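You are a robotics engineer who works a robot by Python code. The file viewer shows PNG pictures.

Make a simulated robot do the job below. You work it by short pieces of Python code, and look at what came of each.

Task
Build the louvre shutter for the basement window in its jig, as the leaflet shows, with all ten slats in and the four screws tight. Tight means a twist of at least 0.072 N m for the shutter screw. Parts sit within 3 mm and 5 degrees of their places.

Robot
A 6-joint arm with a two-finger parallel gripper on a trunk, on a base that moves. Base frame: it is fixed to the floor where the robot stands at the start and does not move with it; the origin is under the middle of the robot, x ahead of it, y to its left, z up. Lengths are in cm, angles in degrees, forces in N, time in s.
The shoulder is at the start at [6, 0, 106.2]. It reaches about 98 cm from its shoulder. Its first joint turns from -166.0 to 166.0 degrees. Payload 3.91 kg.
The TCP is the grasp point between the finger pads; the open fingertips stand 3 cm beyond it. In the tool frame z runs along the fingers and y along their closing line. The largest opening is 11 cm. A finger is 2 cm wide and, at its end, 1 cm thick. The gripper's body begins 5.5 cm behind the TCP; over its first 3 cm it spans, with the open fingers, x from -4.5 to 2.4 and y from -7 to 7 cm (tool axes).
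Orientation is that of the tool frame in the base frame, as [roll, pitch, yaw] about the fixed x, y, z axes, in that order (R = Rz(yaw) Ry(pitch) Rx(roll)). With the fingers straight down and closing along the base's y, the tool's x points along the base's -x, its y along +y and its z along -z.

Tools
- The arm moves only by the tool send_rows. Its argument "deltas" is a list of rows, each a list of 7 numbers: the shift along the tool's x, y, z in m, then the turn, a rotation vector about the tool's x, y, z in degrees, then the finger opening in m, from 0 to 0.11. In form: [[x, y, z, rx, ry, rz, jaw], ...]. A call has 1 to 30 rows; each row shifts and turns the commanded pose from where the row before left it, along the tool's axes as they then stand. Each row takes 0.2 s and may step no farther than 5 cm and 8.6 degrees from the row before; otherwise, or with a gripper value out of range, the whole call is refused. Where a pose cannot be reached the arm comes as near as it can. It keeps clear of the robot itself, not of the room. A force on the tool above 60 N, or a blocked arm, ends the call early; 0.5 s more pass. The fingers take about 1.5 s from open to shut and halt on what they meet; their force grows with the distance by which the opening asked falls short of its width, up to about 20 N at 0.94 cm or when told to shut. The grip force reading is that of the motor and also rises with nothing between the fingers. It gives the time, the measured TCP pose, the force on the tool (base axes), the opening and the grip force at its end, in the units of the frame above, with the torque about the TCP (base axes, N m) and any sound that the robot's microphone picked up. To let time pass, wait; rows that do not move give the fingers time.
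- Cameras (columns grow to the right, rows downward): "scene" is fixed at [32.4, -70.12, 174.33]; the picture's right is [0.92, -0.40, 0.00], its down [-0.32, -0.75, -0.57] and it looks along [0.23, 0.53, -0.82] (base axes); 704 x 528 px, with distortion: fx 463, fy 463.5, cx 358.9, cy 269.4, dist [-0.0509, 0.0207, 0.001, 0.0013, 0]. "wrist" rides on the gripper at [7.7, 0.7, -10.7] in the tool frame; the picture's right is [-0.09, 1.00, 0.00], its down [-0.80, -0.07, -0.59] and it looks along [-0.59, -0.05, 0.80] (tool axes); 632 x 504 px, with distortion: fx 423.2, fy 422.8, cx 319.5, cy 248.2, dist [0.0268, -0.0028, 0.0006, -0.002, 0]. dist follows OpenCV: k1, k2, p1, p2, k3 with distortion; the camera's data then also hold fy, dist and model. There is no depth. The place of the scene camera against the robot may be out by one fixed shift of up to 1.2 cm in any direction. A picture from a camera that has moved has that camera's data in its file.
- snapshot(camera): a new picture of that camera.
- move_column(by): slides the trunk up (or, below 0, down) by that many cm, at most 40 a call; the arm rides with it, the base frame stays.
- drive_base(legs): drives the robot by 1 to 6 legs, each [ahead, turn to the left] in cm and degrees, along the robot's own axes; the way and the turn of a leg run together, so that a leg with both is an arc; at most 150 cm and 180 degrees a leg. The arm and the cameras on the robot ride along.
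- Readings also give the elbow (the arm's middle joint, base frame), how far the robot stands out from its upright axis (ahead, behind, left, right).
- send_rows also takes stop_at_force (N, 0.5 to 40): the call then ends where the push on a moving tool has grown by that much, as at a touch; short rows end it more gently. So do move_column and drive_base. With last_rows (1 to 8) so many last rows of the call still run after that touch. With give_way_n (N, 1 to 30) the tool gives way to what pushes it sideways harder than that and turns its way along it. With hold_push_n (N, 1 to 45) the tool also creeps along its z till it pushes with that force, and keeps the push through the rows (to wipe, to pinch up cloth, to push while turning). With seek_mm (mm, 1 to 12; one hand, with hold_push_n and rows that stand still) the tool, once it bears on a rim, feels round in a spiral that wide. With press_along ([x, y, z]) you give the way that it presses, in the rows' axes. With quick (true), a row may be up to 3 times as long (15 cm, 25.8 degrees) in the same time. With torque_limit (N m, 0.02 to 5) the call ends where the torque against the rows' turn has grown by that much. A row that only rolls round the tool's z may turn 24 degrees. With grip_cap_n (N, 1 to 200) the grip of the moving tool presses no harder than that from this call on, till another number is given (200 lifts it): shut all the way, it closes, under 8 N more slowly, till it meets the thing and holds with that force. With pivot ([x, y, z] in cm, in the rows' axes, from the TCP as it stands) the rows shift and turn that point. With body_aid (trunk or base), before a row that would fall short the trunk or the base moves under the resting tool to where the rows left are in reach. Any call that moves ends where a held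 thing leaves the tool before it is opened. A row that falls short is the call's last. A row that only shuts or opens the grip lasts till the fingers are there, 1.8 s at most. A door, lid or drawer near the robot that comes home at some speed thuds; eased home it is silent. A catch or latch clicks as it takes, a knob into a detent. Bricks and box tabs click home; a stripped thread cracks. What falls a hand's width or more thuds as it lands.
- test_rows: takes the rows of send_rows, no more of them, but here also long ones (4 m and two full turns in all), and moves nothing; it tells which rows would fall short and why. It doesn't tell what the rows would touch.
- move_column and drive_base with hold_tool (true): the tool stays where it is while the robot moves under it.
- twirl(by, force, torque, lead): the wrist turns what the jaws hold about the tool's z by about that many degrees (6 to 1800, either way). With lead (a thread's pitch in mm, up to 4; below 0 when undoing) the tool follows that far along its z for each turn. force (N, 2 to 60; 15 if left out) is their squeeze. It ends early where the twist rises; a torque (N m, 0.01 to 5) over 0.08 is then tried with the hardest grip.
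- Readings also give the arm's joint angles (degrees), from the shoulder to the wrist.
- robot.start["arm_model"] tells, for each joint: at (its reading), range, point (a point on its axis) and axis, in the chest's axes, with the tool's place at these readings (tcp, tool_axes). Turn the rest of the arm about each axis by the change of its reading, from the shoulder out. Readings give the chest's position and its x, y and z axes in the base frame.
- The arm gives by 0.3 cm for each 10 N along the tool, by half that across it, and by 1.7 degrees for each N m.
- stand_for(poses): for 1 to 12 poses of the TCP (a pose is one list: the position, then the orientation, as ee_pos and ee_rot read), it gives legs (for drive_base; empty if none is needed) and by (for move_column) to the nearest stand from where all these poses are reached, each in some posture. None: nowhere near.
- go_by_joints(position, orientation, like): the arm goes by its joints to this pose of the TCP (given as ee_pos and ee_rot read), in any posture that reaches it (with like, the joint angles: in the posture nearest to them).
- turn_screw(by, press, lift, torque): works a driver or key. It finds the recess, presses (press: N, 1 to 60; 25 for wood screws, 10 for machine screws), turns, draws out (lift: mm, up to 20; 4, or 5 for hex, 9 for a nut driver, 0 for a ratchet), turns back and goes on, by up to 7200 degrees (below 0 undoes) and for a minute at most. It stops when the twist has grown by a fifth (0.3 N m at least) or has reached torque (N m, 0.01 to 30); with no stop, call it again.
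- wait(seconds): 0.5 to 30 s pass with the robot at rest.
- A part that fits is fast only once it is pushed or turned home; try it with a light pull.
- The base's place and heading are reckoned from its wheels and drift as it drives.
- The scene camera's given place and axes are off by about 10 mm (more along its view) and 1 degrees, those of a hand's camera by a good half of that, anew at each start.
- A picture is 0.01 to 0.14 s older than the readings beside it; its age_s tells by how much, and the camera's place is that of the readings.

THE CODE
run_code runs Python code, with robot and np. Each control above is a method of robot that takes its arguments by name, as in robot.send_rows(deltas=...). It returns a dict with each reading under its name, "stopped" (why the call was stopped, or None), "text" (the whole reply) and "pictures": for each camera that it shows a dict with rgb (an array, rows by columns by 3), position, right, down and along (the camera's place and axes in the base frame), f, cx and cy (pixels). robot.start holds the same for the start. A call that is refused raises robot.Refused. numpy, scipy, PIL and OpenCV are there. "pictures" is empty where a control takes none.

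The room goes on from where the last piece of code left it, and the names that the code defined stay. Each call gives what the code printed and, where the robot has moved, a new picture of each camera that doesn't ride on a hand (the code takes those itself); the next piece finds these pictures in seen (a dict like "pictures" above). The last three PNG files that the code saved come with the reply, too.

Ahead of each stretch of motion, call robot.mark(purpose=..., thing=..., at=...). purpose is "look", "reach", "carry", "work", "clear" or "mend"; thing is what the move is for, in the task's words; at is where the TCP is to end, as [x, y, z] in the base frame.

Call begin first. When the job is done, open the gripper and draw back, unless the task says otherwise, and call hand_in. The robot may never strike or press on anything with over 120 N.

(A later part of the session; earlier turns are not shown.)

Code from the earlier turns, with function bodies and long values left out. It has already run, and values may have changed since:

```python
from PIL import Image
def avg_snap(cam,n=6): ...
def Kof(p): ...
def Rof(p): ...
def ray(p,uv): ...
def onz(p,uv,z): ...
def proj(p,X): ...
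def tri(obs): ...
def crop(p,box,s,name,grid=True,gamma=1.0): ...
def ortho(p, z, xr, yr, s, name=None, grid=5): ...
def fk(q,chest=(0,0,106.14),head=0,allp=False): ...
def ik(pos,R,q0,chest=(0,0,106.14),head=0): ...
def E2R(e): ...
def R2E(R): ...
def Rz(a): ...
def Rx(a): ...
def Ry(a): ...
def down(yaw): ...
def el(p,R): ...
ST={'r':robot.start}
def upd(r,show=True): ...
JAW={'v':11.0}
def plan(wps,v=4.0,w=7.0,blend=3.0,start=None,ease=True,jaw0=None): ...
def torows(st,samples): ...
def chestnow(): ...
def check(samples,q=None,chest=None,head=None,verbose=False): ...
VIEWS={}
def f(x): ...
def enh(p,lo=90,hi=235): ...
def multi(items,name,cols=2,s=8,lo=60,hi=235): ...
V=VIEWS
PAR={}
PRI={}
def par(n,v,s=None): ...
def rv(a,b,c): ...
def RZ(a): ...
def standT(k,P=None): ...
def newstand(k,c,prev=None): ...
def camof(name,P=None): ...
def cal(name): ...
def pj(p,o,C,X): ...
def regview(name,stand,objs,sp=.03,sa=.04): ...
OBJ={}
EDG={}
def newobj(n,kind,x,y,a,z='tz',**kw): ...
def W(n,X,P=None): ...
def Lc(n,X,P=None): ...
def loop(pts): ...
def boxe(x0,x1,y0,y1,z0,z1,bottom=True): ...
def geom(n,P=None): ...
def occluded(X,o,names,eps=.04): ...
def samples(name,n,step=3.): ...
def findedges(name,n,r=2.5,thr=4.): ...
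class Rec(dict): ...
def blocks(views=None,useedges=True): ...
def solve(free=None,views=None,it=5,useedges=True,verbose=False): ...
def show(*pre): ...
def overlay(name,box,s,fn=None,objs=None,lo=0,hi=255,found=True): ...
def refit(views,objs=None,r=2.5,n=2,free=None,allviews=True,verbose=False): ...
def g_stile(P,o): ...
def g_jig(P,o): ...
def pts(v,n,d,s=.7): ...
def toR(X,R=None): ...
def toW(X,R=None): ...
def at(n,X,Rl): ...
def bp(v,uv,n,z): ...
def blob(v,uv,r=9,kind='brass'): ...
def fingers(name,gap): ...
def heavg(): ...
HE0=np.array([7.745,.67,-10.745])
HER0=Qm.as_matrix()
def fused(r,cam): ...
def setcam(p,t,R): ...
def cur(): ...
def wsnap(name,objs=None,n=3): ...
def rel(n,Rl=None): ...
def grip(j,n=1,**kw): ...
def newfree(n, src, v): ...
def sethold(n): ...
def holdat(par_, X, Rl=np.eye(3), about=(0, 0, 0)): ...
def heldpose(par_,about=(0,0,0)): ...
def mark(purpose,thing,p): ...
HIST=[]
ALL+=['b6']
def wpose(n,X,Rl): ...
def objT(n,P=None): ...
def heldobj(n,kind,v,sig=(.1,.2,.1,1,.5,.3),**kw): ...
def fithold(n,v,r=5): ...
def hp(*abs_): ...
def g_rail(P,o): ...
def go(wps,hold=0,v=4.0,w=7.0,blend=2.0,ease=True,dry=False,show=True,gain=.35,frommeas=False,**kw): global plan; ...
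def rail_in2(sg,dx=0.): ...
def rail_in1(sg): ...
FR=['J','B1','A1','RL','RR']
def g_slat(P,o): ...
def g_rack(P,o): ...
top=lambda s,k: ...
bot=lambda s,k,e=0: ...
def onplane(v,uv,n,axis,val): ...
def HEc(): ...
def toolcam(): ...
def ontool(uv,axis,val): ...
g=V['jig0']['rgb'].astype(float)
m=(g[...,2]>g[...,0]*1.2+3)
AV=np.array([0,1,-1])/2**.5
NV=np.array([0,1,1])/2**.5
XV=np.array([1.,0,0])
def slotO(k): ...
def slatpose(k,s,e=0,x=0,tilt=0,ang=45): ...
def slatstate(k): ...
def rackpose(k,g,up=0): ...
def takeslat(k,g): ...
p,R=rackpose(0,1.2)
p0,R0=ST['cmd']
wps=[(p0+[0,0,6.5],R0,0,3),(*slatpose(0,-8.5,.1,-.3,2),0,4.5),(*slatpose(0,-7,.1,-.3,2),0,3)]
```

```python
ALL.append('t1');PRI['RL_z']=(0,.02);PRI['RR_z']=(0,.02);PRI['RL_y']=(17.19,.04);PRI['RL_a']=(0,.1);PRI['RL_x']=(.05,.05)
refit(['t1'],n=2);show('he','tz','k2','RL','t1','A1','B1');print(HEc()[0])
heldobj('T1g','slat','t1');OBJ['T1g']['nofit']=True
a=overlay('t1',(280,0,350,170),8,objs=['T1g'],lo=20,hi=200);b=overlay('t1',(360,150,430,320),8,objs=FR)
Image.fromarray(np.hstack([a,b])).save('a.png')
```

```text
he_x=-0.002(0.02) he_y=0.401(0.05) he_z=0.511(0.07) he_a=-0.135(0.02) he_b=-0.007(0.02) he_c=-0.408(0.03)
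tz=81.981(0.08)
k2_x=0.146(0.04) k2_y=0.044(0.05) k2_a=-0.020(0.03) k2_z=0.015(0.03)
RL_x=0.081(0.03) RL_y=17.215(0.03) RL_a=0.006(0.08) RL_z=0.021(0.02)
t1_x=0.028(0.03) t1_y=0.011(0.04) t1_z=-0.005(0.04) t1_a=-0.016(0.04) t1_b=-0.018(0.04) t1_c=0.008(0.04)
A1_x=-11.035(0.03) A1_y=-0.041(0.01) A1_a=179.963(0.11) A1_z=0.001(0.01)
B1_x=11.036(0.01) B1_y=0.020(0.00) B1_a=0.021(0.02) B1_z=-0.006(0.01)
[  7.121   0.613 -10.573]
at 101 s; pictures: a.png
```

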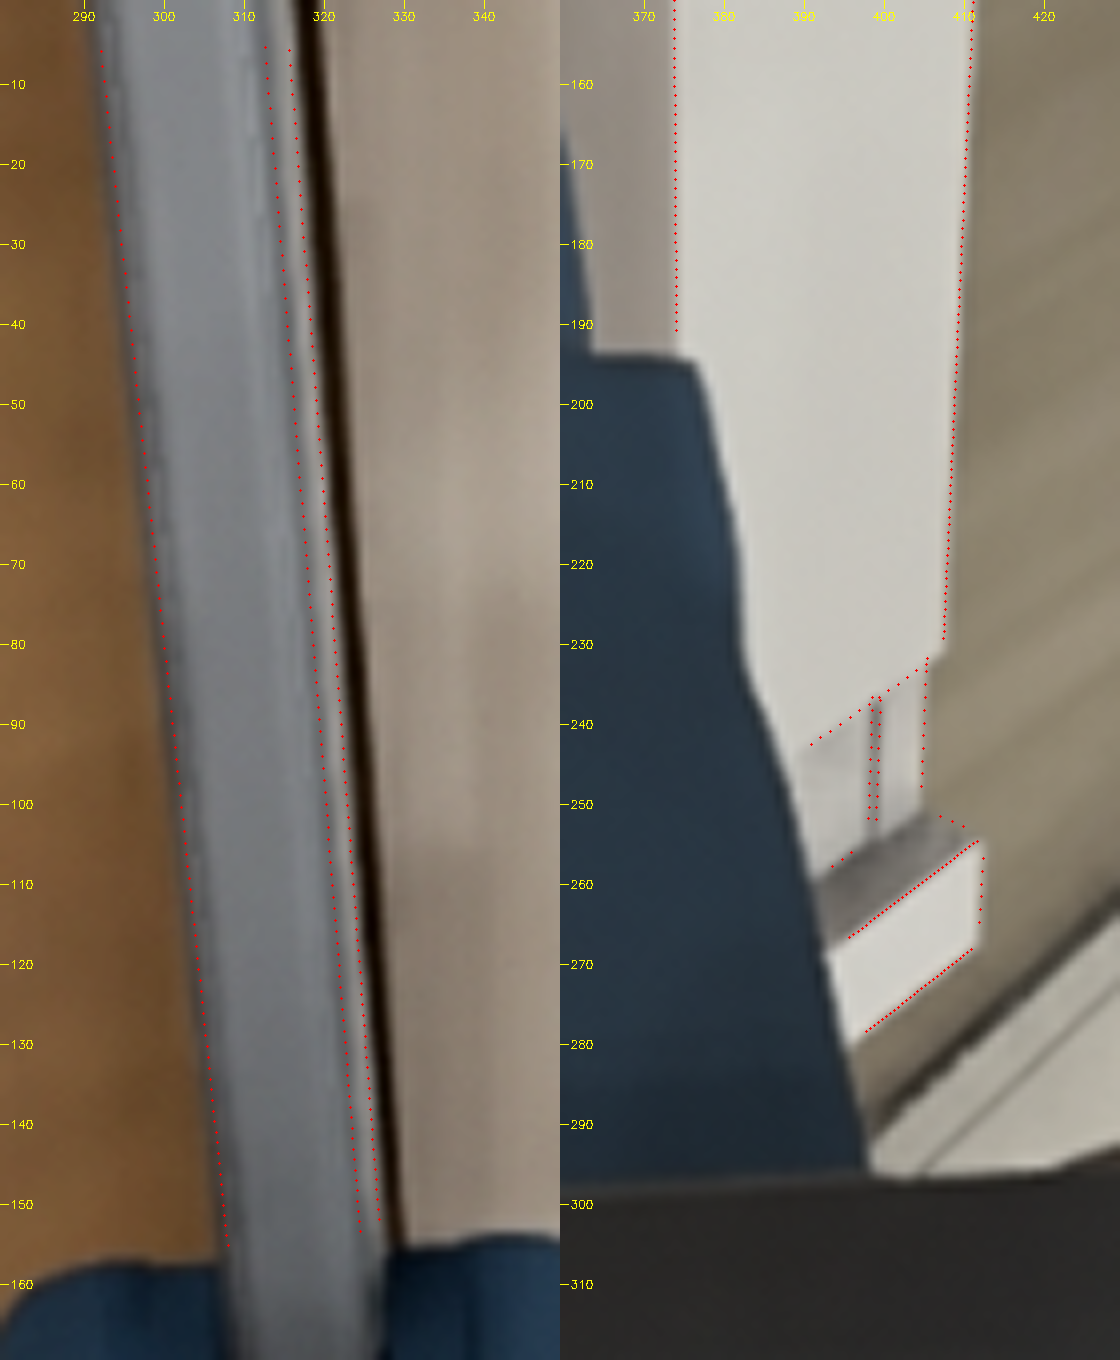

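```python
zz=Lc('K',toW(V['t0']['tcp'][0]))[2]-PAR['t_z'];print(zz,ST['hold'][0])
ST['hold'][0][2]=zz-.01;slatstate(0)
def feedwps(k):
    return [(*slatpose(k,-1.6,.15,-.28,2),0,2.5),(*slatpose(k,-.15,.05,-.28,2),0,.8),(*slatpose(k,.2,-.1,-.26,2),0,.4),(*slatpose(k,.55,-.12,.12,2),0,.3),(*slatpose(k,.95,-.14,.12,0),0,.3),(*slatpose(k,1.5,-.04,0,0),0,.5)]
go(feedwps(0),w=1.2,blend=1,hold=1,stop_at_force=8);slatstate(0)
wsnap('t2',FR);heldobj('T1g','slat','t2');OBJ['T1g']['nofit']=True;overlay('t2',(0,0,632,330),2,'a.png')
```

```text
5.159923119435844 [-0.092  0.     4.997]
  far: s -6.80 e 0.16 x -0.46 | near: s -7.66 e 0.11 x -0.45 | ang [44.84  1.92  0.93]
t 105.8 pos [45.717 13.073 89.203] err [0.037 0.    0.116] [ 0.203  0.136 -0.042] F [0.0, 1.8, 2.6] T [0.11, 0.0, 0.02] gap 0.5 20.3 
  far: s 1.42 e 0.04 x 0.03 | near: s 1.41 e 0.08 x 0.03 | ang [45.22  0.08 -0.08]
at 106 s; pictures: scene, a.png
```

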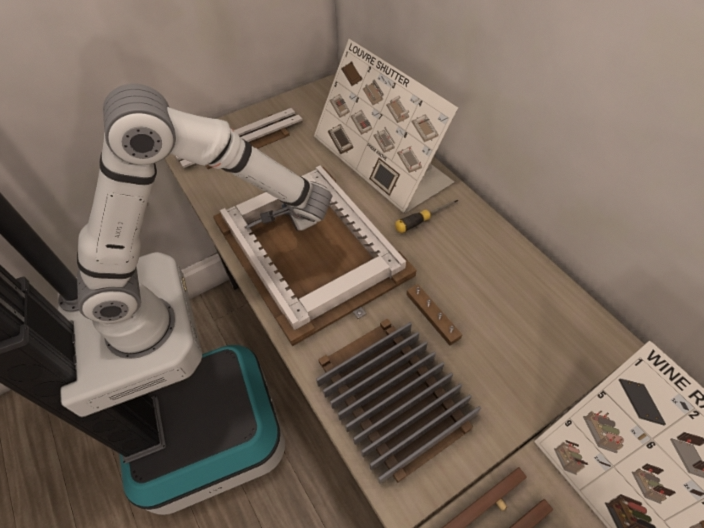

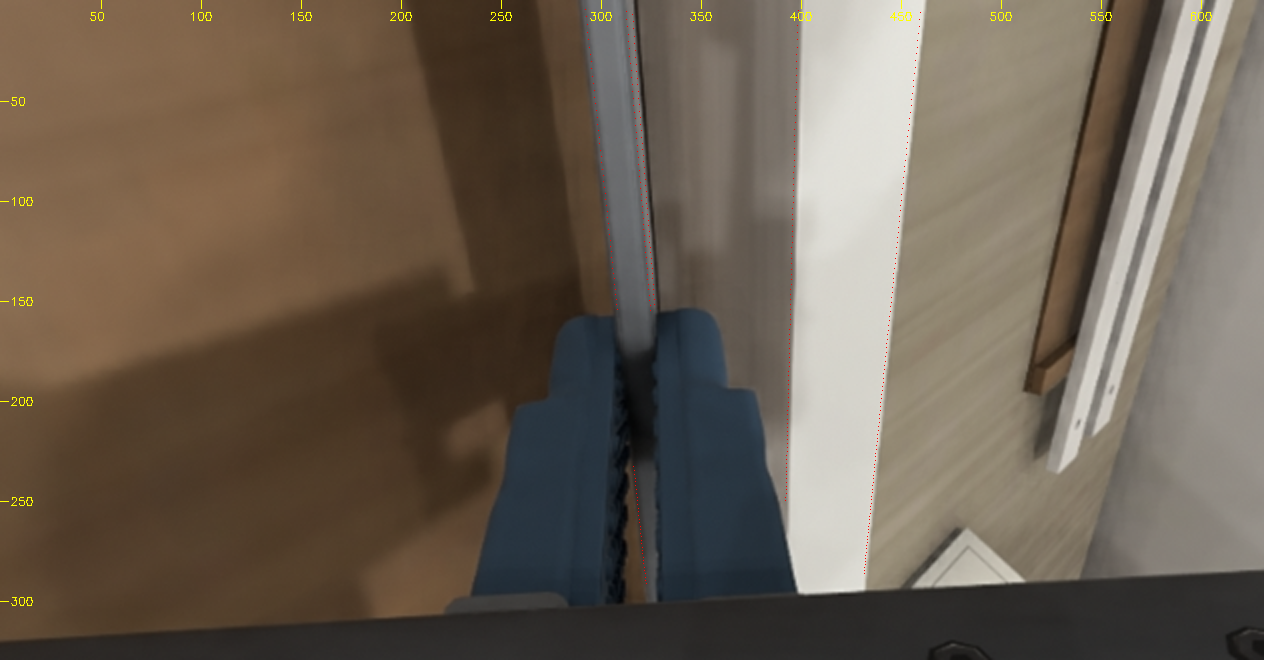

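```python
E0=.1
go([(*slatpose(0,2.0,E0,0,0),0,.6),(*slatpose(0,3.2,E0,0,0),0,.6),(*slatpose(0,3.9,E0,0,0),0,.25)],blend=1,stop_at_force=6);slatstate(0)
S=avg_snap('scene',8);crop(S,(215,160,375,290),8,'c.png',gamma=.8)
```

```text
t 107.7 pos [45.43  14.779 87.566] err [ 0.071 -0.061  0.077] [ 0.026 -0.099 -0.243] F [-0.4, -3.1, 1.1] T [0.04, -0.17, -0.12] gap 0.5 19.9 
  far: s 3.74 e 0.08 x 0.08 | near: s 3.84 e 0.12 x 0.08 | ang [45.01 -0.19 -0.19]
at 108 s; pictures: scene, c.png
```

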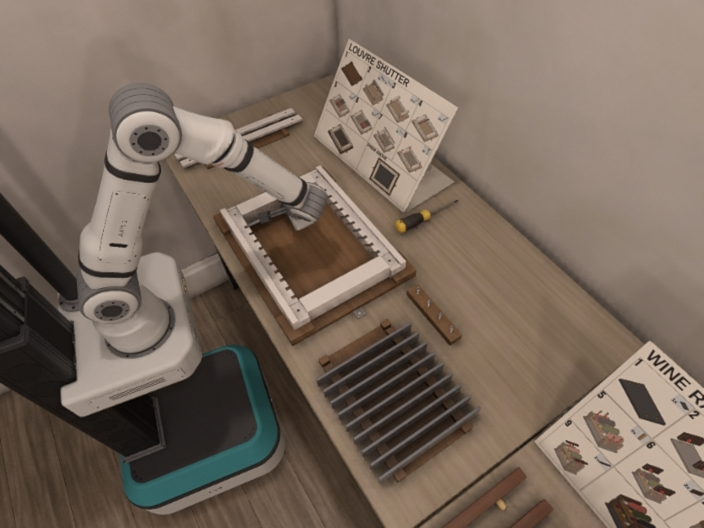

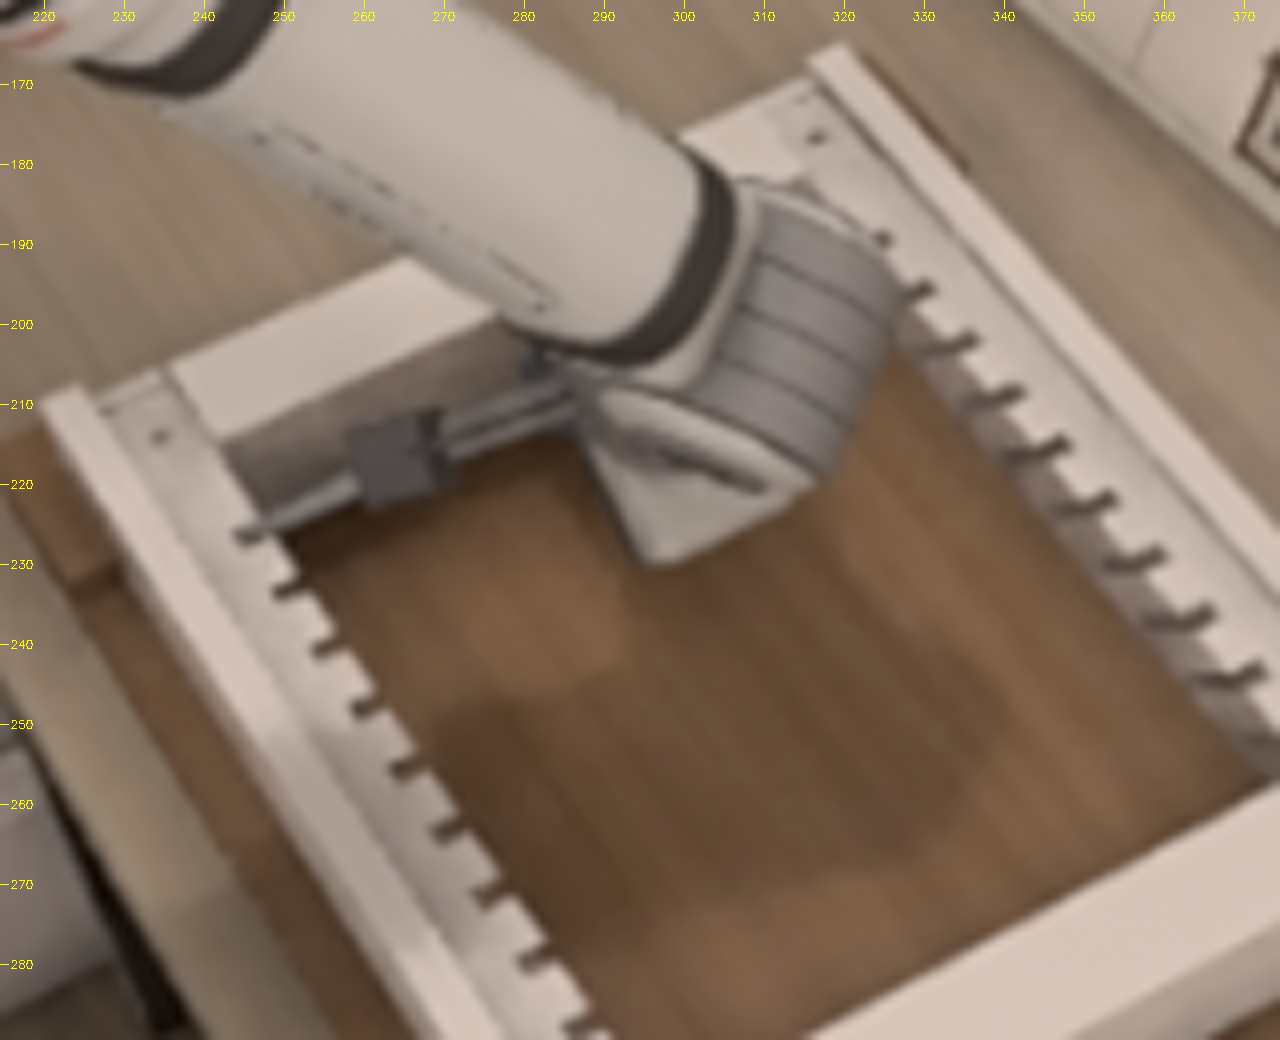

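```python
E0=.08
def leave_and_fetch(k,g=1.2,back=4.5):
    """release the slat in hand, draw back, go down over rack slat k"""
    p0,R0=ST['cmd'];b=p0-R0[:,2]*back
    mark('clear','slat %d'%k,b)
    r=robot.send_rows(deltas=[[0,0,0,0,0,0,.014]]);JAW['v']=1.4;upd(r,False)
    p,R=rackpose(k,g);mark('reach','slat %d'%(k+1),p)
    go([(b,R0,1.4,3),(p+[0,0,4.5],R,1.4,4.6),(p,R,1.4,2.2)],w=7.5,hold=1)
    v='f%d'%k;OBJ['K%d'%k]=dict(OBJ['K'],ks=range(k,10))
    for c,s in zip('xya',(.001,.3,.3)): par('K%d_%s'%(k,c),PAR['K_'+c],s)
    wsnap(v,['K%d'%k]);refit([v],r=5,n=2,free=['K%d'%k],allviews=False);refit([v],r=2.5,n=1,free=['K%d'%k],allviews=False);EDG.pop((v,'K%d'%k))
    dy=PAR['K%d_y'%k]-PAR['K_y'];print('  rack dy %.2f da %.2f'%(dy,PAR['K%d_a'%k]-PAR['K_a']),rel('K',down(0))[0]-[0,-k*PAR['t_p'],0])
    return abs(dy)<.25
def takeslat(k,g):
    t1=rel('K',down(0));r=robot.send_rows(deltas=[[0,0,0,0,0,0,0]]);JAW['v']=0;upd(r,False);t2=rel('K',down(0))
    x=(t1[0]+t2[0])/2-[PAR['u%d_x'%k],-k*PAR['t_p'],PAR['t_z']];rr=(t1[1]+t2[1])/2
    print('  grip',x,rr,'gap',r['finger_gap'],r['finger_force'],r['contact_force'])
    ST['hold']=(np.array([x[0],0,x[2]]),Ry(rr[1])@down(0))
    return .35<r['finger_gap']<.6
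def bring(k,s_end=3.8):
    mark('carry','slat %d'%(k+1),slatpose(k,min(s_end,3.65),E0)[0])
    p0,R0=ST['cmd']
    go([(p0+[0,0,6.5],R0,0,3),(*slatpose(k,-5,E0+.12,-.28,2),0,4.6),(*slatpose(k,-1.8,E0+.12,-.28,2),0,2.2)],w=7.5,hold=1,gain=.6);slatstate(k)
def feed(k,s_end=3.85):
    w=[(*slatpose(k,-.15,E0+.05,-.28,2),0,.5),(*slatpose(k,.2,E0-.13,-.26,2),0,.4),(*slatpose(k,.55,E0-.15,.1,2),0,.3),(*slatpose(k,.95,E0-.15,.1,0),0,.3),(*slatpose(k,1.5,E0-.02,0,0),0,.5)]
    if s_end>3.4: w+=[(*slatpose(k,3.3,E0,0,0),0,.5),(*slatpose(k,s_end,E0,0,0),0,.3)]
    else: w+=[(*slatpose(k,s_end,E0,0,0),0,.5)]
    r=go(w,w=1.2,blend=1,stop_at_force=8,gain=.15);slatstate(k)
    return (heldpose('J')[0]-slotO(k))@AV
if leave_and_fetch(1) and takeslat(1,1.2):
    bring(1);feed(1)
S=avg_snap('scene',4);crop(S,(215,160,415,330),6,'c.png',gamma=.8);overlay('f1',(0,0,632,330),2,'a.png')
```

```text
t 111.6 pos [ 48.399 -29.329  87.539] err [ 0.024 -0.024  0.007] [ 0.003 -0.205  0.072] F [-0.5, -0.8, -0.2] T [-0.01, 0.0, 0.01] gap 1.38 0.0 
  rack dy -0.05 da -0.18 [ 0.024 -0.028  5.574]
  grip [ 0.031 -0.02   5.085] [-0.033 -0.199  0.08 ] gap 0.51 20.4 [0.6, 0.0, 0.9]
t 115.6 pos [46.694  8.005 91.803] err [ 0.059  0.051 -0.032] [ 0.06   0.194 -0.134] F [0.4, -0.1, -0.5] T [-0.01, 0.0, 0.01] gap 0.5 19.6 
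  far: s -1.74 e 0.17 x -0.22 | near: s -2.58 e 0.26 x -0.20 | ang [45.09  2.01  0.59]
t 119.3 pos [46.126 11.599 87.991] err [ 0.145 -0.505  0.527] [-0.327 -0.031  0.263] F [0.8, 0.7, 0.6] T [0.03, -0.03, -0.06] gap 0.5 20.0 STOP stopped in row 16: the force on the tool changed by as much 
  far: s 3.15 e 0.09 x 0.03 | near: s 3.06 e 0.02 x 0.03 | ang [44.67  0.13  0.24]
at 119 s; pictures: scene, c.png, a.png
```

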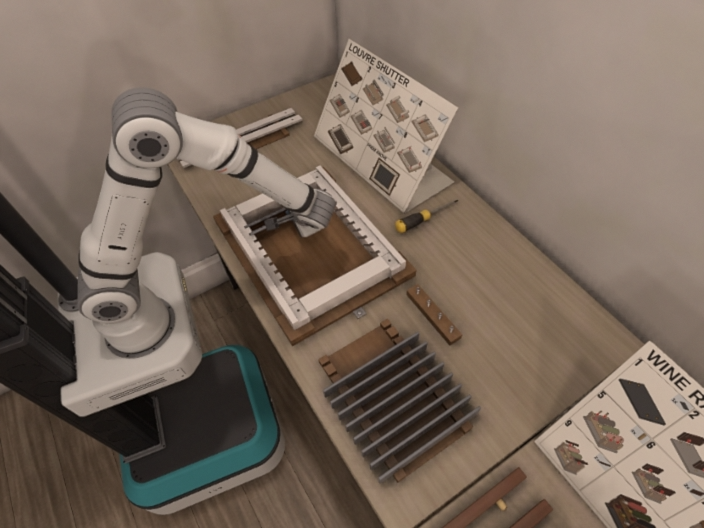

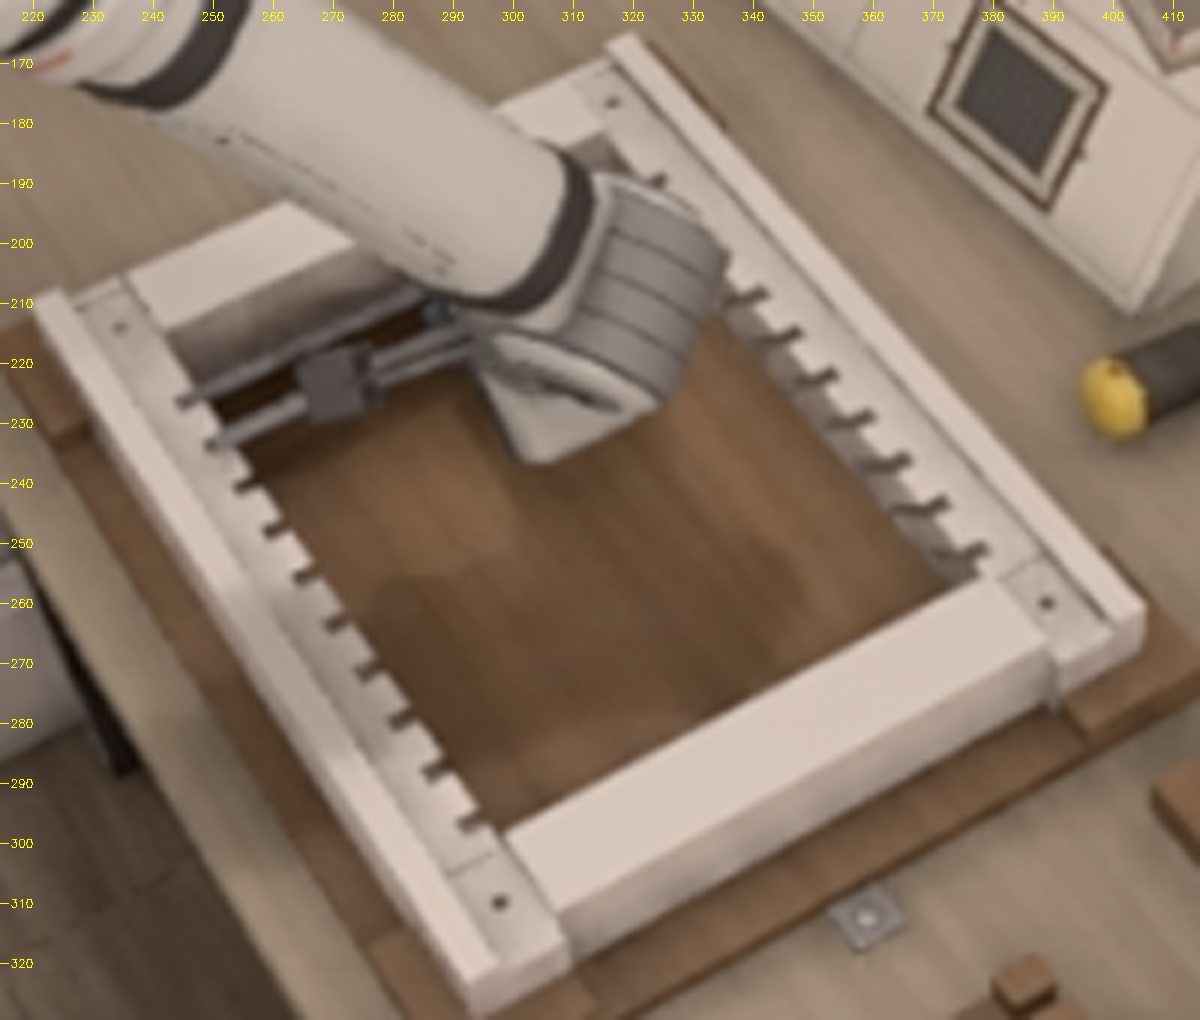

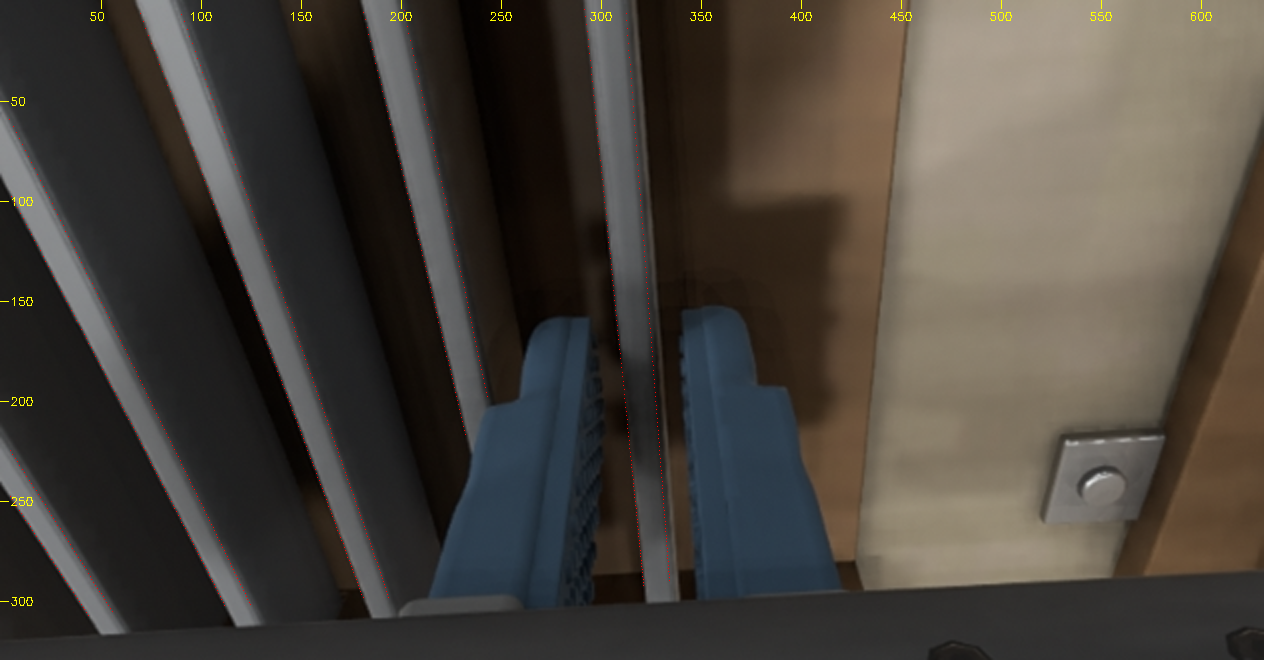

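```python
print(len(HIST[-1]['s']),ST['r']['text'])
wsnap('t3',FR);heldobj('T1g','slat','t3');OBJ['T1g']['nofit']=True
a=overlay('t3',(230,0,430,310),4,objs=['T1g'],lo=10,hi=200);b=crop(enh(V['t2'],10,200),(230,0,430,310),4,'tmp.jpg')
Image.fromarray(np.hstack([a,b])).save('a.png')
S=avg_snap('scene',12);crop(S,(232,212,282,252),24,'c.png',gamma=.8)
```

```text
17 t: 119.3
ee_pos: [46.01, 11.55, 87.94]
ee_rot: [135.3, 0.1, -169.5]
contact_force: [0.8, 0.7, 0.6]
wrist_torque: [0.03, -0.03, -0.06]
finger_gap: 0.5
finger_force: 20.0
joint angles: [3.2, 26.0, 0.0, 117.8, 51.1, 61.4, -49.4]
elbow: [23.85, -1.18, 130.36]
joints allow a turn about the tool's z of: [220.0, -120.0]
trunk travel left (down, up): [-38.5, 22.5]
robot x, y, heading: [-3.06, -0.0, 0.1]
stands out: [57.7, 26.0, 26.3, 26.3]
chest position: [-3.02, -0.03, 95.86]
chest axes: [[1.0, -0.0004, -0.0003], [0.0004, 1.0, -0.0001], [0.0003, 0.0001, 1.0]]
stopped in row 16: the force on the tool changed by as much as was asked; the commanded pose now lies on the row's line, as far along as the tool got
at 119 s; pictures: a.png, c.png
```

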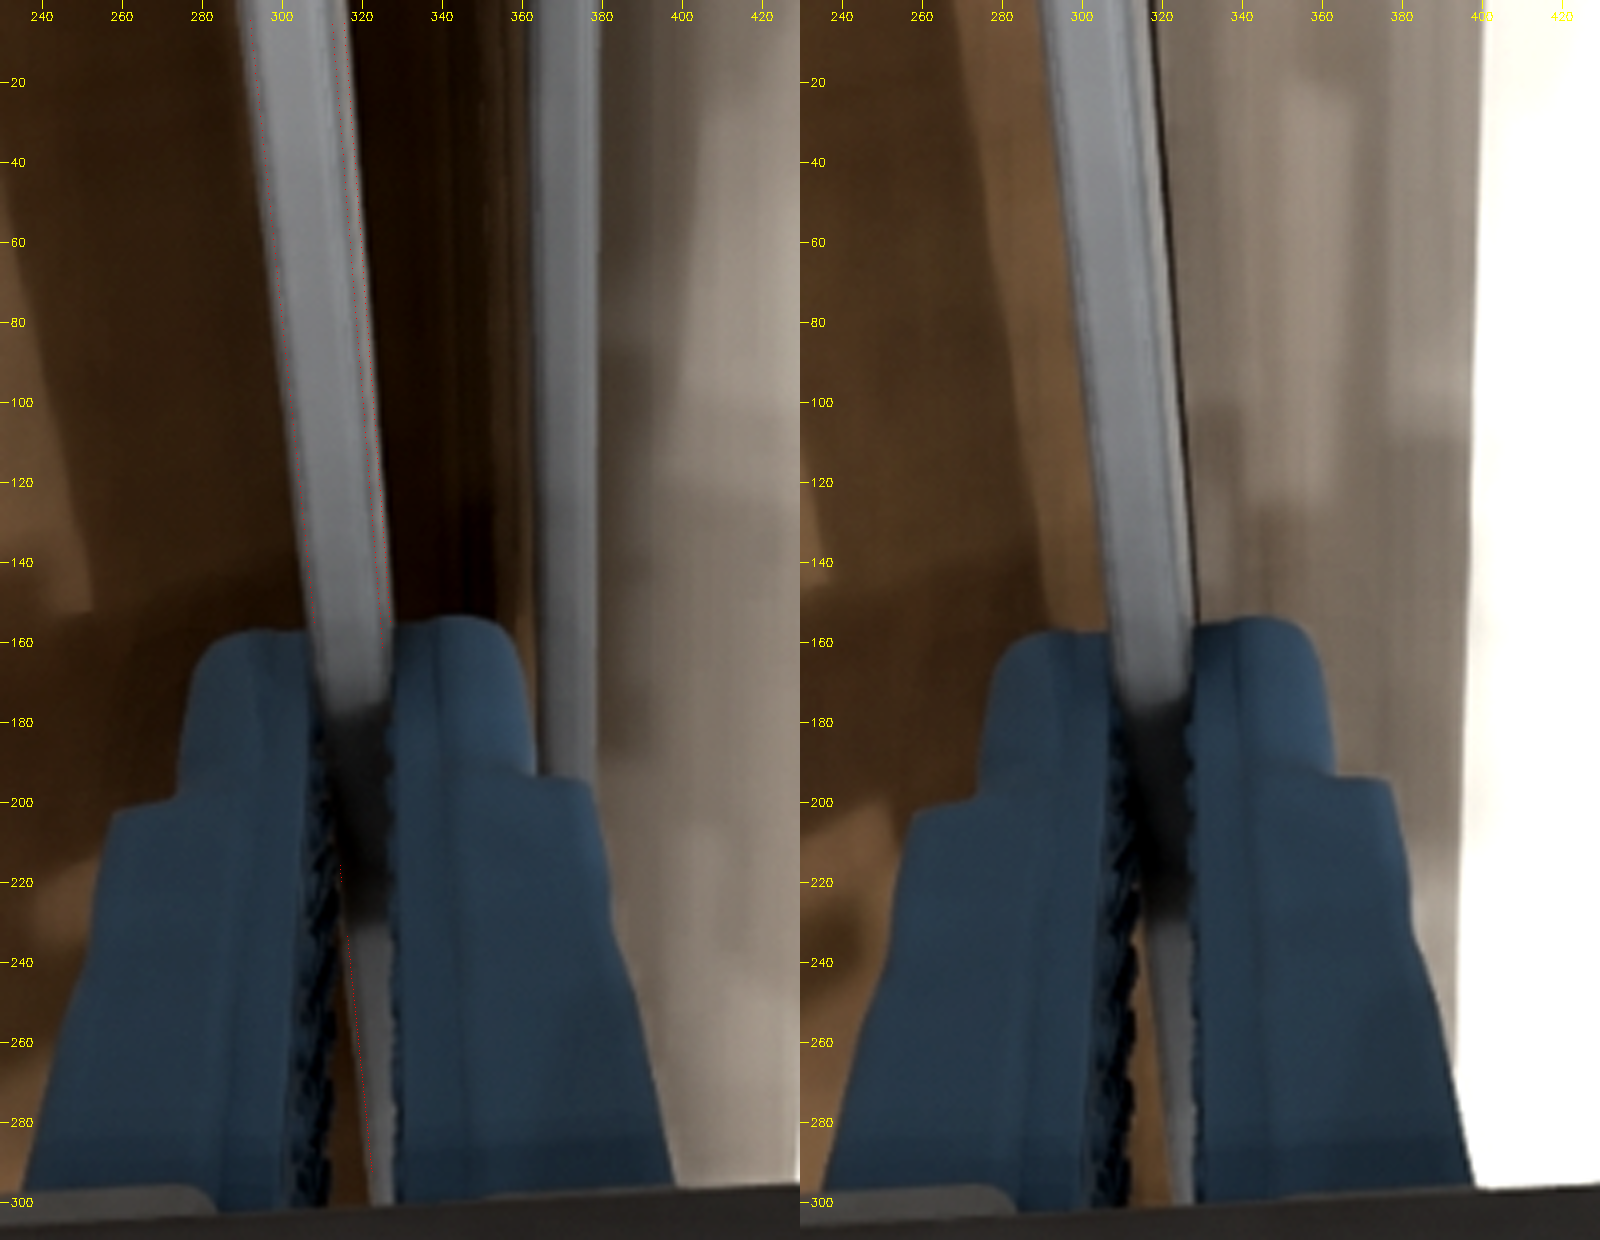

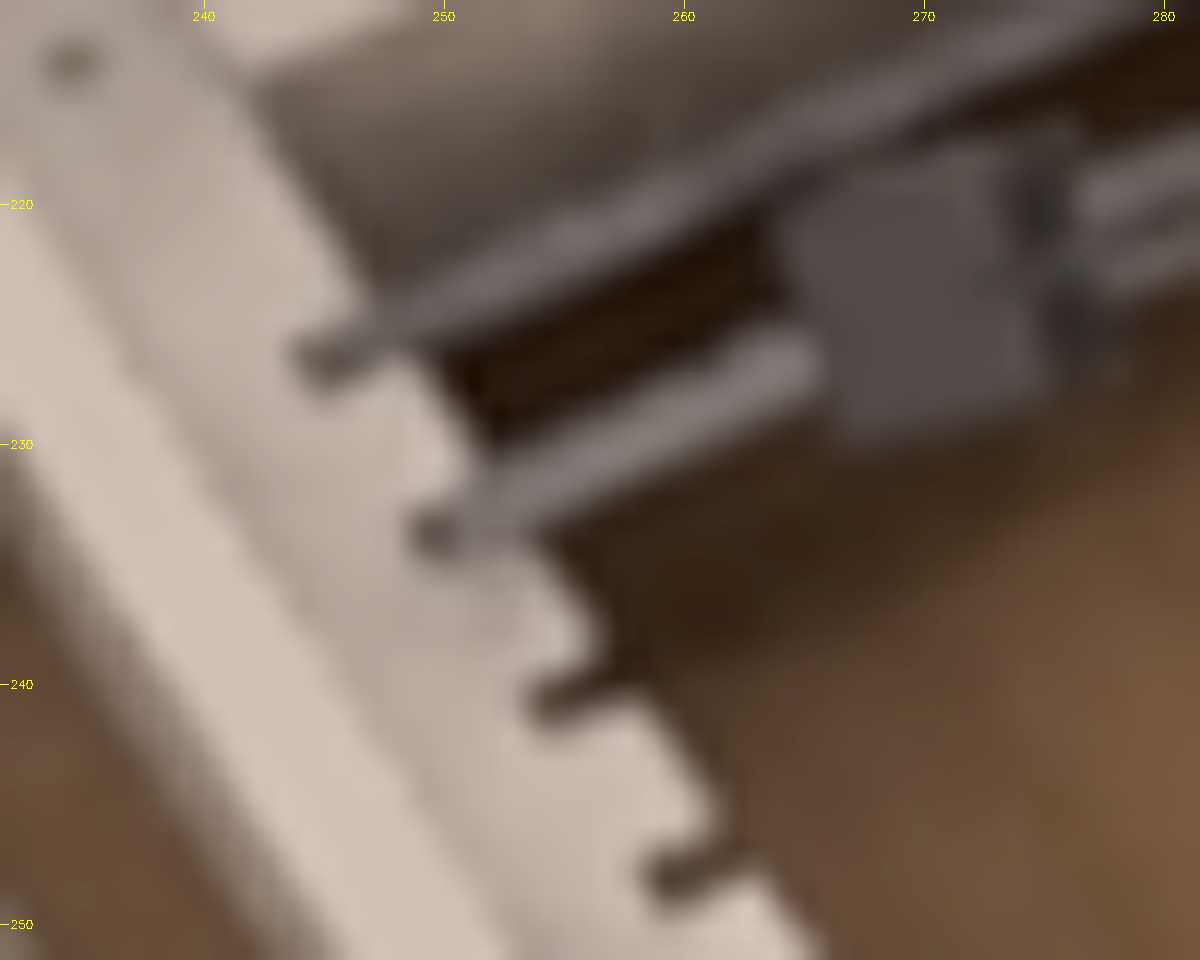

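```python
go([(*slatpose(1,3.85,E0+.04,0,0),0,.2)],blend=1,stop_at_force=10,gain=.15);slatstate(1)
```

```text
t 120.7 pos [45.962 12.017 87.572] err [-0.013 -0.115  0.079] [ 0.109 -0.56  -0.561] F [2.7, -2.8, 1.7] T [-0.03, -0.2, -0.2] gap 0.51 19.9 
  far: s 3.55 e 0.10 x 0.04 | near: s 3.88 e 0.10 x 0.04 | ang [45.01 -0.76 -0.31]
at 121 s; pictures: scene
```

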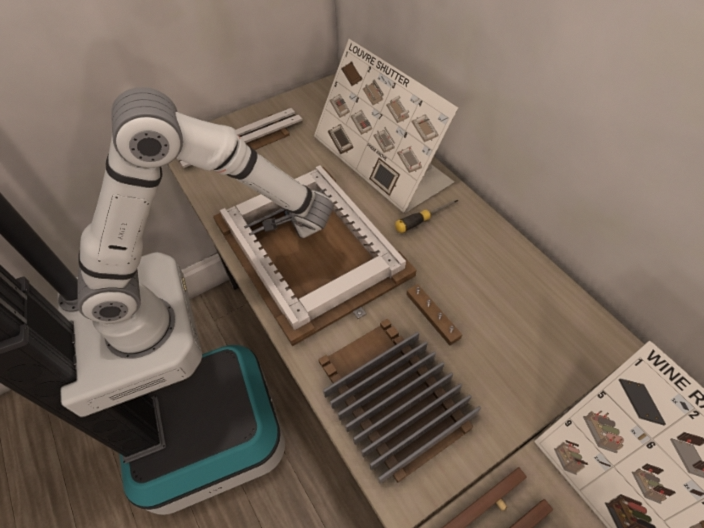

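```python
p0,R0=ST['cmd'];b=p0-R0[:,2]*9
mark('clear','slat 2',b)
r=robot.send_rows(deltas=[[0,0,0,0,0,0,.014]]);JAW['v']=1.4;upd(r,False)
go([(b,R0,1.4,3.5)])
def seated(k):
    n='L%d'%k;Rj,tj=objT('J')
    OBJ[n]=dict(kind='slat',T0=(Rj@Rx(45),Rj@(slotO(k)+3.65*AV-.06*NV)+tj),piv=np.zeros(3))
    for c,s in zip(('x','y','z','rx','ry','a'),(.1,.05,.5,.5,1,.2)): par(n+'_'+c,0,s)
    return n
wsnap('t4',FR+[seated(0),seated(1)]);overlay('t4',(230,0,470,310),5,'a.png',lo=10,hi=220)
S=avg_snap('scene',12);S['scene']=True;VIEWS['S2']=S;regview('S2',0,FR+['L0','L1'])
a=crop(S,(232,212,282,252),16,'tmp.jpg',gamma=.8);b=crop(S,(300,172,350,212),16,'tmp.jpg',gamma=.8);Image.fromarray(np.hstack([a,b])).save('c.png')
```

```text
t 122.9 pos [47.031  5.814 93.824] err [-0.027 -0.029 -0.044] [ 0.284 -0.052 -0.005] F [0.8, 0.8, -0.4] T [0.01, 0.0, -0.02] gap 1.4 0.1
at 123 s; pictures: scene, a.png, c.png
```

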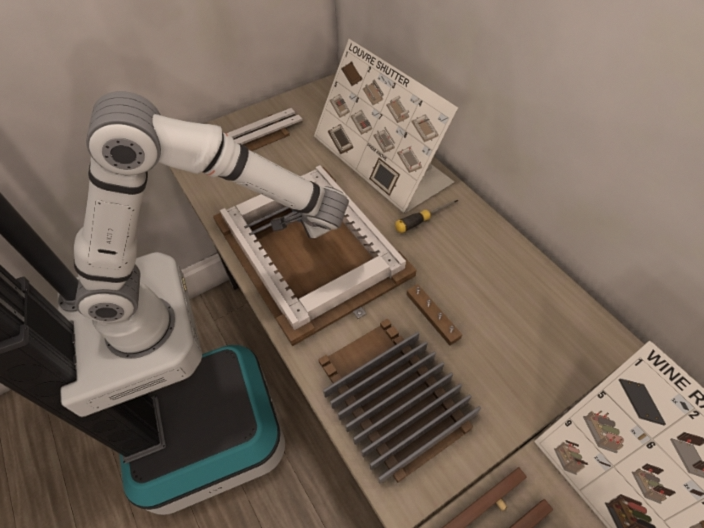

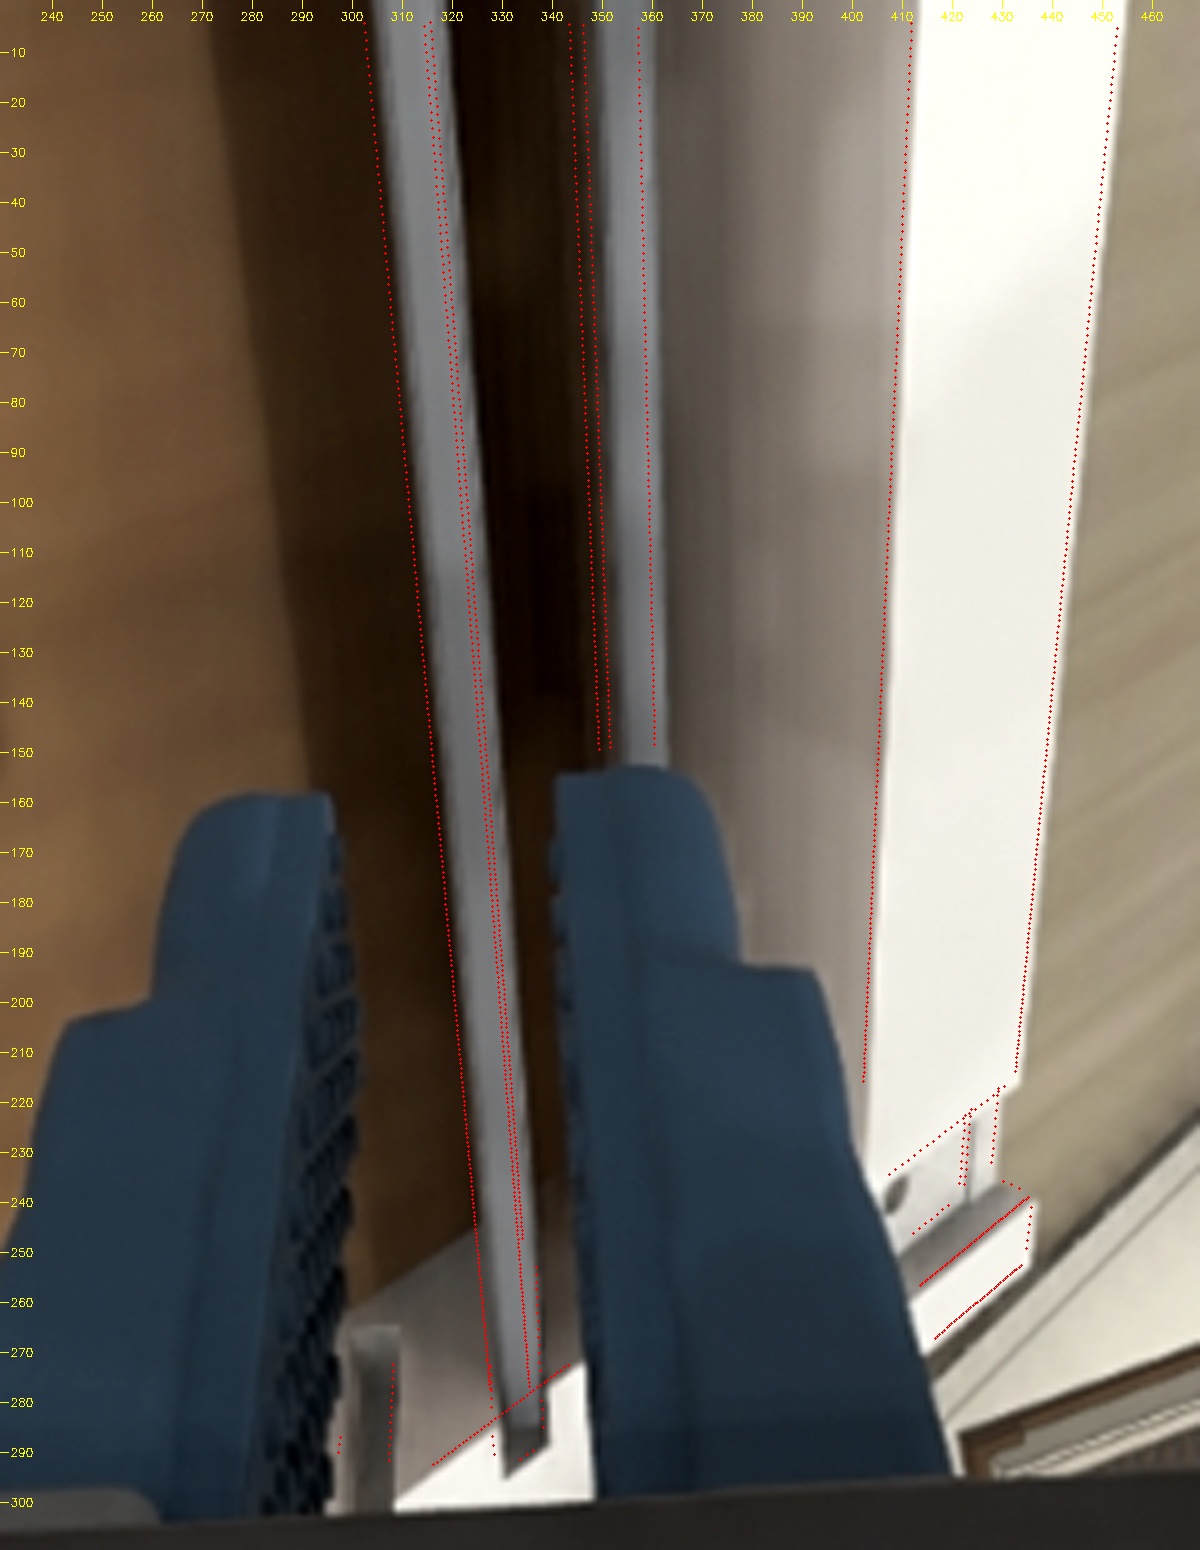

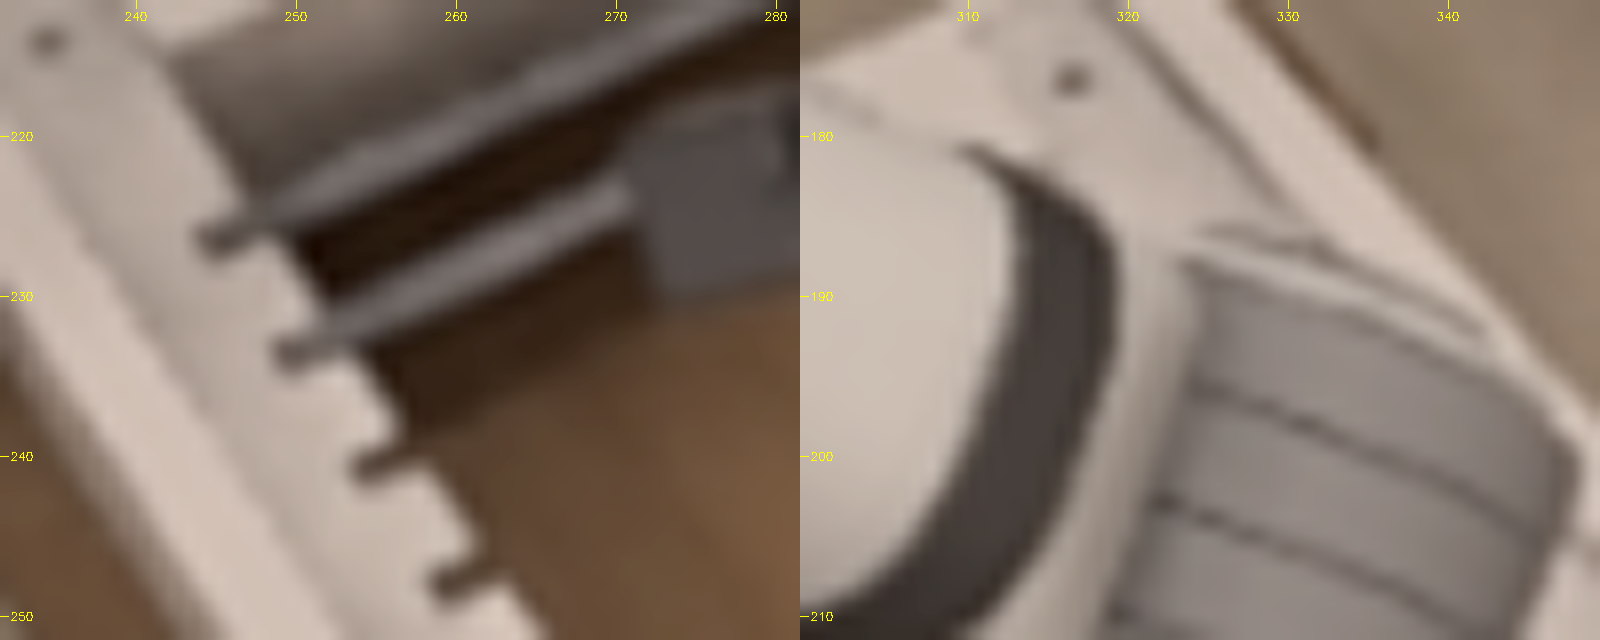

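```python
ALL+=['t4','t2'];OBJ['L0']['nofit']=True;OBJ['L1']['nofit']=True
V['t2']['objs']=FR+['T1g2'];OBJ['T1g2']=dict(kind='slat',T0=(objT('J')[0]@Rx(45),W('J',slotO(0)+1.42*AV+.06*NV)),nofit=True)
for c in ('x','y','z','rx','ry','a'): par('T1g2_'+c,0,.1)
z0=PAR['tz'];refit(['t4','t2'],r=3,n=2);show('he','tz','k2','t1','t2','t4');print(HEc()[0],PAR['tz']-z0)
E0=max(0.02,.1+1.41*(PAR['tz']-z0)*.5);print('E0',E0)
def fetch(k,g=1.2,first=[]):
    p,R=rackpose(k,g);mark('reach','slat %d'%(k+1),p)
    go(first+[(p+[0,0,4.5],R,1.4,4.6),(p,R,1.4,2.2)],w=7.5,hold=1)
    v='f%d'%k;OBJ['K%d'%k]=dict(OBJ['K'],ks=range(k,10))
    for c,s in zip('xya',(.001,.3,.3)): par('K%d_%s'%(k,c),PAR['K_'+c],s)
    wsnap(v,['K%d'%k]);refit([v],r=5,n=2,free=['K%d'%k],allviews=False);refit([v],r=2.5,n=1,free=['K%d'%k],allviews=False);EDG.pop((v,'K%d'%k))
    dy=PAR['K%d_y'%k]-PAR['K_y'];print('  rack dy %.2f da %.2f'%(dy,PAR['K%d_a'%k]-PAR['K_a']),rel('K',down(0))[0]-[0,-k*PAR['t_p'],0])
    return abs(dy)<.25
def leave_and_fetch(k,g=1.2,back=4.5):
    p0,R0=ST['cmd'];b=p0-R0[:,2]*back
    mark('clear','slat %d'%k,b)
    r=robot.send_rows(deltas=[[0,0,0,0,0,0,.014]]);JAW['v']=1.4;upd(r,False)
    return fetch(k,g,[(b,R0,1.4,3)])
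TL=1.6
def bring(k,s_end=3.8):
    mark('carry','slat %d'%(k+1),slatpose(k,min(s_end,3.65),E0)[0])
    p0,R0=ST['cmd']
    go([(p0+[0,0,6.5],R0,0,3),(*slatpose(k,-5,E0+.12,-.26,TL),0,4.6),(*slatpose(k,-1.6,E0+.12,-.26,TL),0,2.2)],w=7.5,hold=1,gain=.6);slatstate(k)
def feed(k,s_end=3.9):
    w=[(*slatpose(k,-.15,E0+.05,-.26,TL),0,.5),(*slatpose(k,.2,E0-.08,-.24,TL),0,.4),(*slatpose(k,.45,E0-.08,.06,TL),0,.3),(*slatpose(k,.75,E0-.11,.06,0),0,.3),(*slatpose(k,1.4,E0-.02,0,0),0,.5)]
    if s_end>3.4: w+=[(*slatpose(k,3.0,E0,0,0),0,.5),(*slatpose(k,s_end,E0,0,0),0,.3)]
    else: w+=[(*slatpose(k,s_end,E0,0,0),0,.5)]
    r=go(w,w=1.2,blend=1,stop_at_force=12,gain=.15);slatstate(k)
    return (heldpose('J')[0]-slotO(k))@AV
if fetch(2) and takeslat(2,1.2):
    bring(2);feed(2)
```

```text
he_x=-0.008(0.02) he_y=0.427(0.03) he_z=0.479(0.04) he_a=-0.129(0.02) he_b=-0.017(0.02) he_c=-0.402(0.03)
tz=82.021(0.06)
k2_x=0.138(0.04) k2_y=0.036(0.05) k2_a=-0.014(0.03) k2_z=0.013(0.03)
t1_x=0.032(0.03) t1_y=0.028(0.04) t1_z=0.022(0.03) t1_a=-0.004(0.04) t1_b=-0.017(0.03) t1_c=0.004(0.03)
t2_x=0.002(0.04) t2_y=-0.013(0.04) t2_z=-0.025(0.03) t2_a=-0.007(0.04) t2_b=-0.005(0.04) t2_c=0.003(0.04)
t4_x=-0.028(0.03) t4_y=0.008(0.03) t4_z=-0.040(0.03) t4_a=-0.028(0.03) t4_b=0.019(0.03) t4_c=0.021(0.03)
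[  7.12    0.608 -10.613] 0.040430717052871046
E0 0.12850365552227408
t 125.9 pos [ 48.741 -32.036  87.491] err [-0.133  0.028 -0.089] [0.374 0.206 0.037] F [-0.2, 0.1, 0.5] T [-0.01, 0.01, 0.0] gap 1.4 0.1 
  rack dy 0.04 da 0.05 [-0.12   0.052  5.482]
  grip [-0.118  0.048  5.005] [0.404 0.138 0.036] gap 0.53 20.3 [-0.1, 0.3, 0.2]
t 129.8 pos [46.816  5.358 91.54 ] err [-0.11  -0.087 -0.122] [-0.117  0.132  0.052] F [-0.7, 0.5, -0.4] T [-0.01, -0.02, 0.02] gap 0.52 19.5 
  far: s -1.53 e 0.09 x -0.40 | near: s -2.25 e 0.12 x -0.39 | ang [44.91  1.68  0.62]
t 133.4 pos [46.502  9.371 87.478] err [ 0.18  -0.069  0.025] [-0.139  0.231  0.038] F [-0.4, -1.4, -1.7] T [-0.01, -0.05, 0.05] gap 0.52 20.2 
  far: s 3.85 e 0.04 x 0.15 | near: s 3.77 e 0.10 x 0.15 | ang [44.9   0.25 -0.06]
at 133 s; pictures: scene
```

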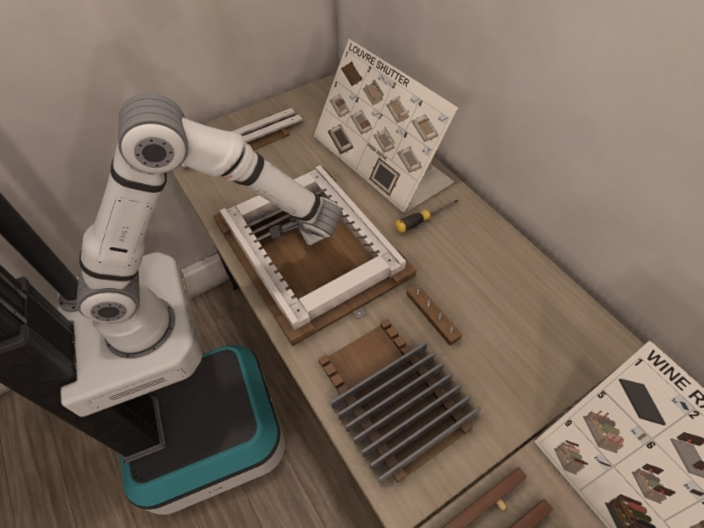

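```python
E0=.05
go([(*slatpose(2,4.25,E0,0,0),0,.15)],blend=1,stop_at_force=6,gain=.3);slatstate(2)
```

```text
t 134.8 pos [46.53   9.402 87.431] err [ 0.243 -0.227  0.282] [-0.045  0.13  -0.194] F [1.0, 0.2, 0.1] T [0.05, -0.13, -0.11] gap 0.52 19.4 STOP stopped in row 4: the force on the tool changed by as much a
  far: s 3.85 e 0.01 x 0.20 | near: s 3.87 e 0.11 x 0.20 | ang [44.98  0.05 -0.24]
at 135 s; pictures: scene
```

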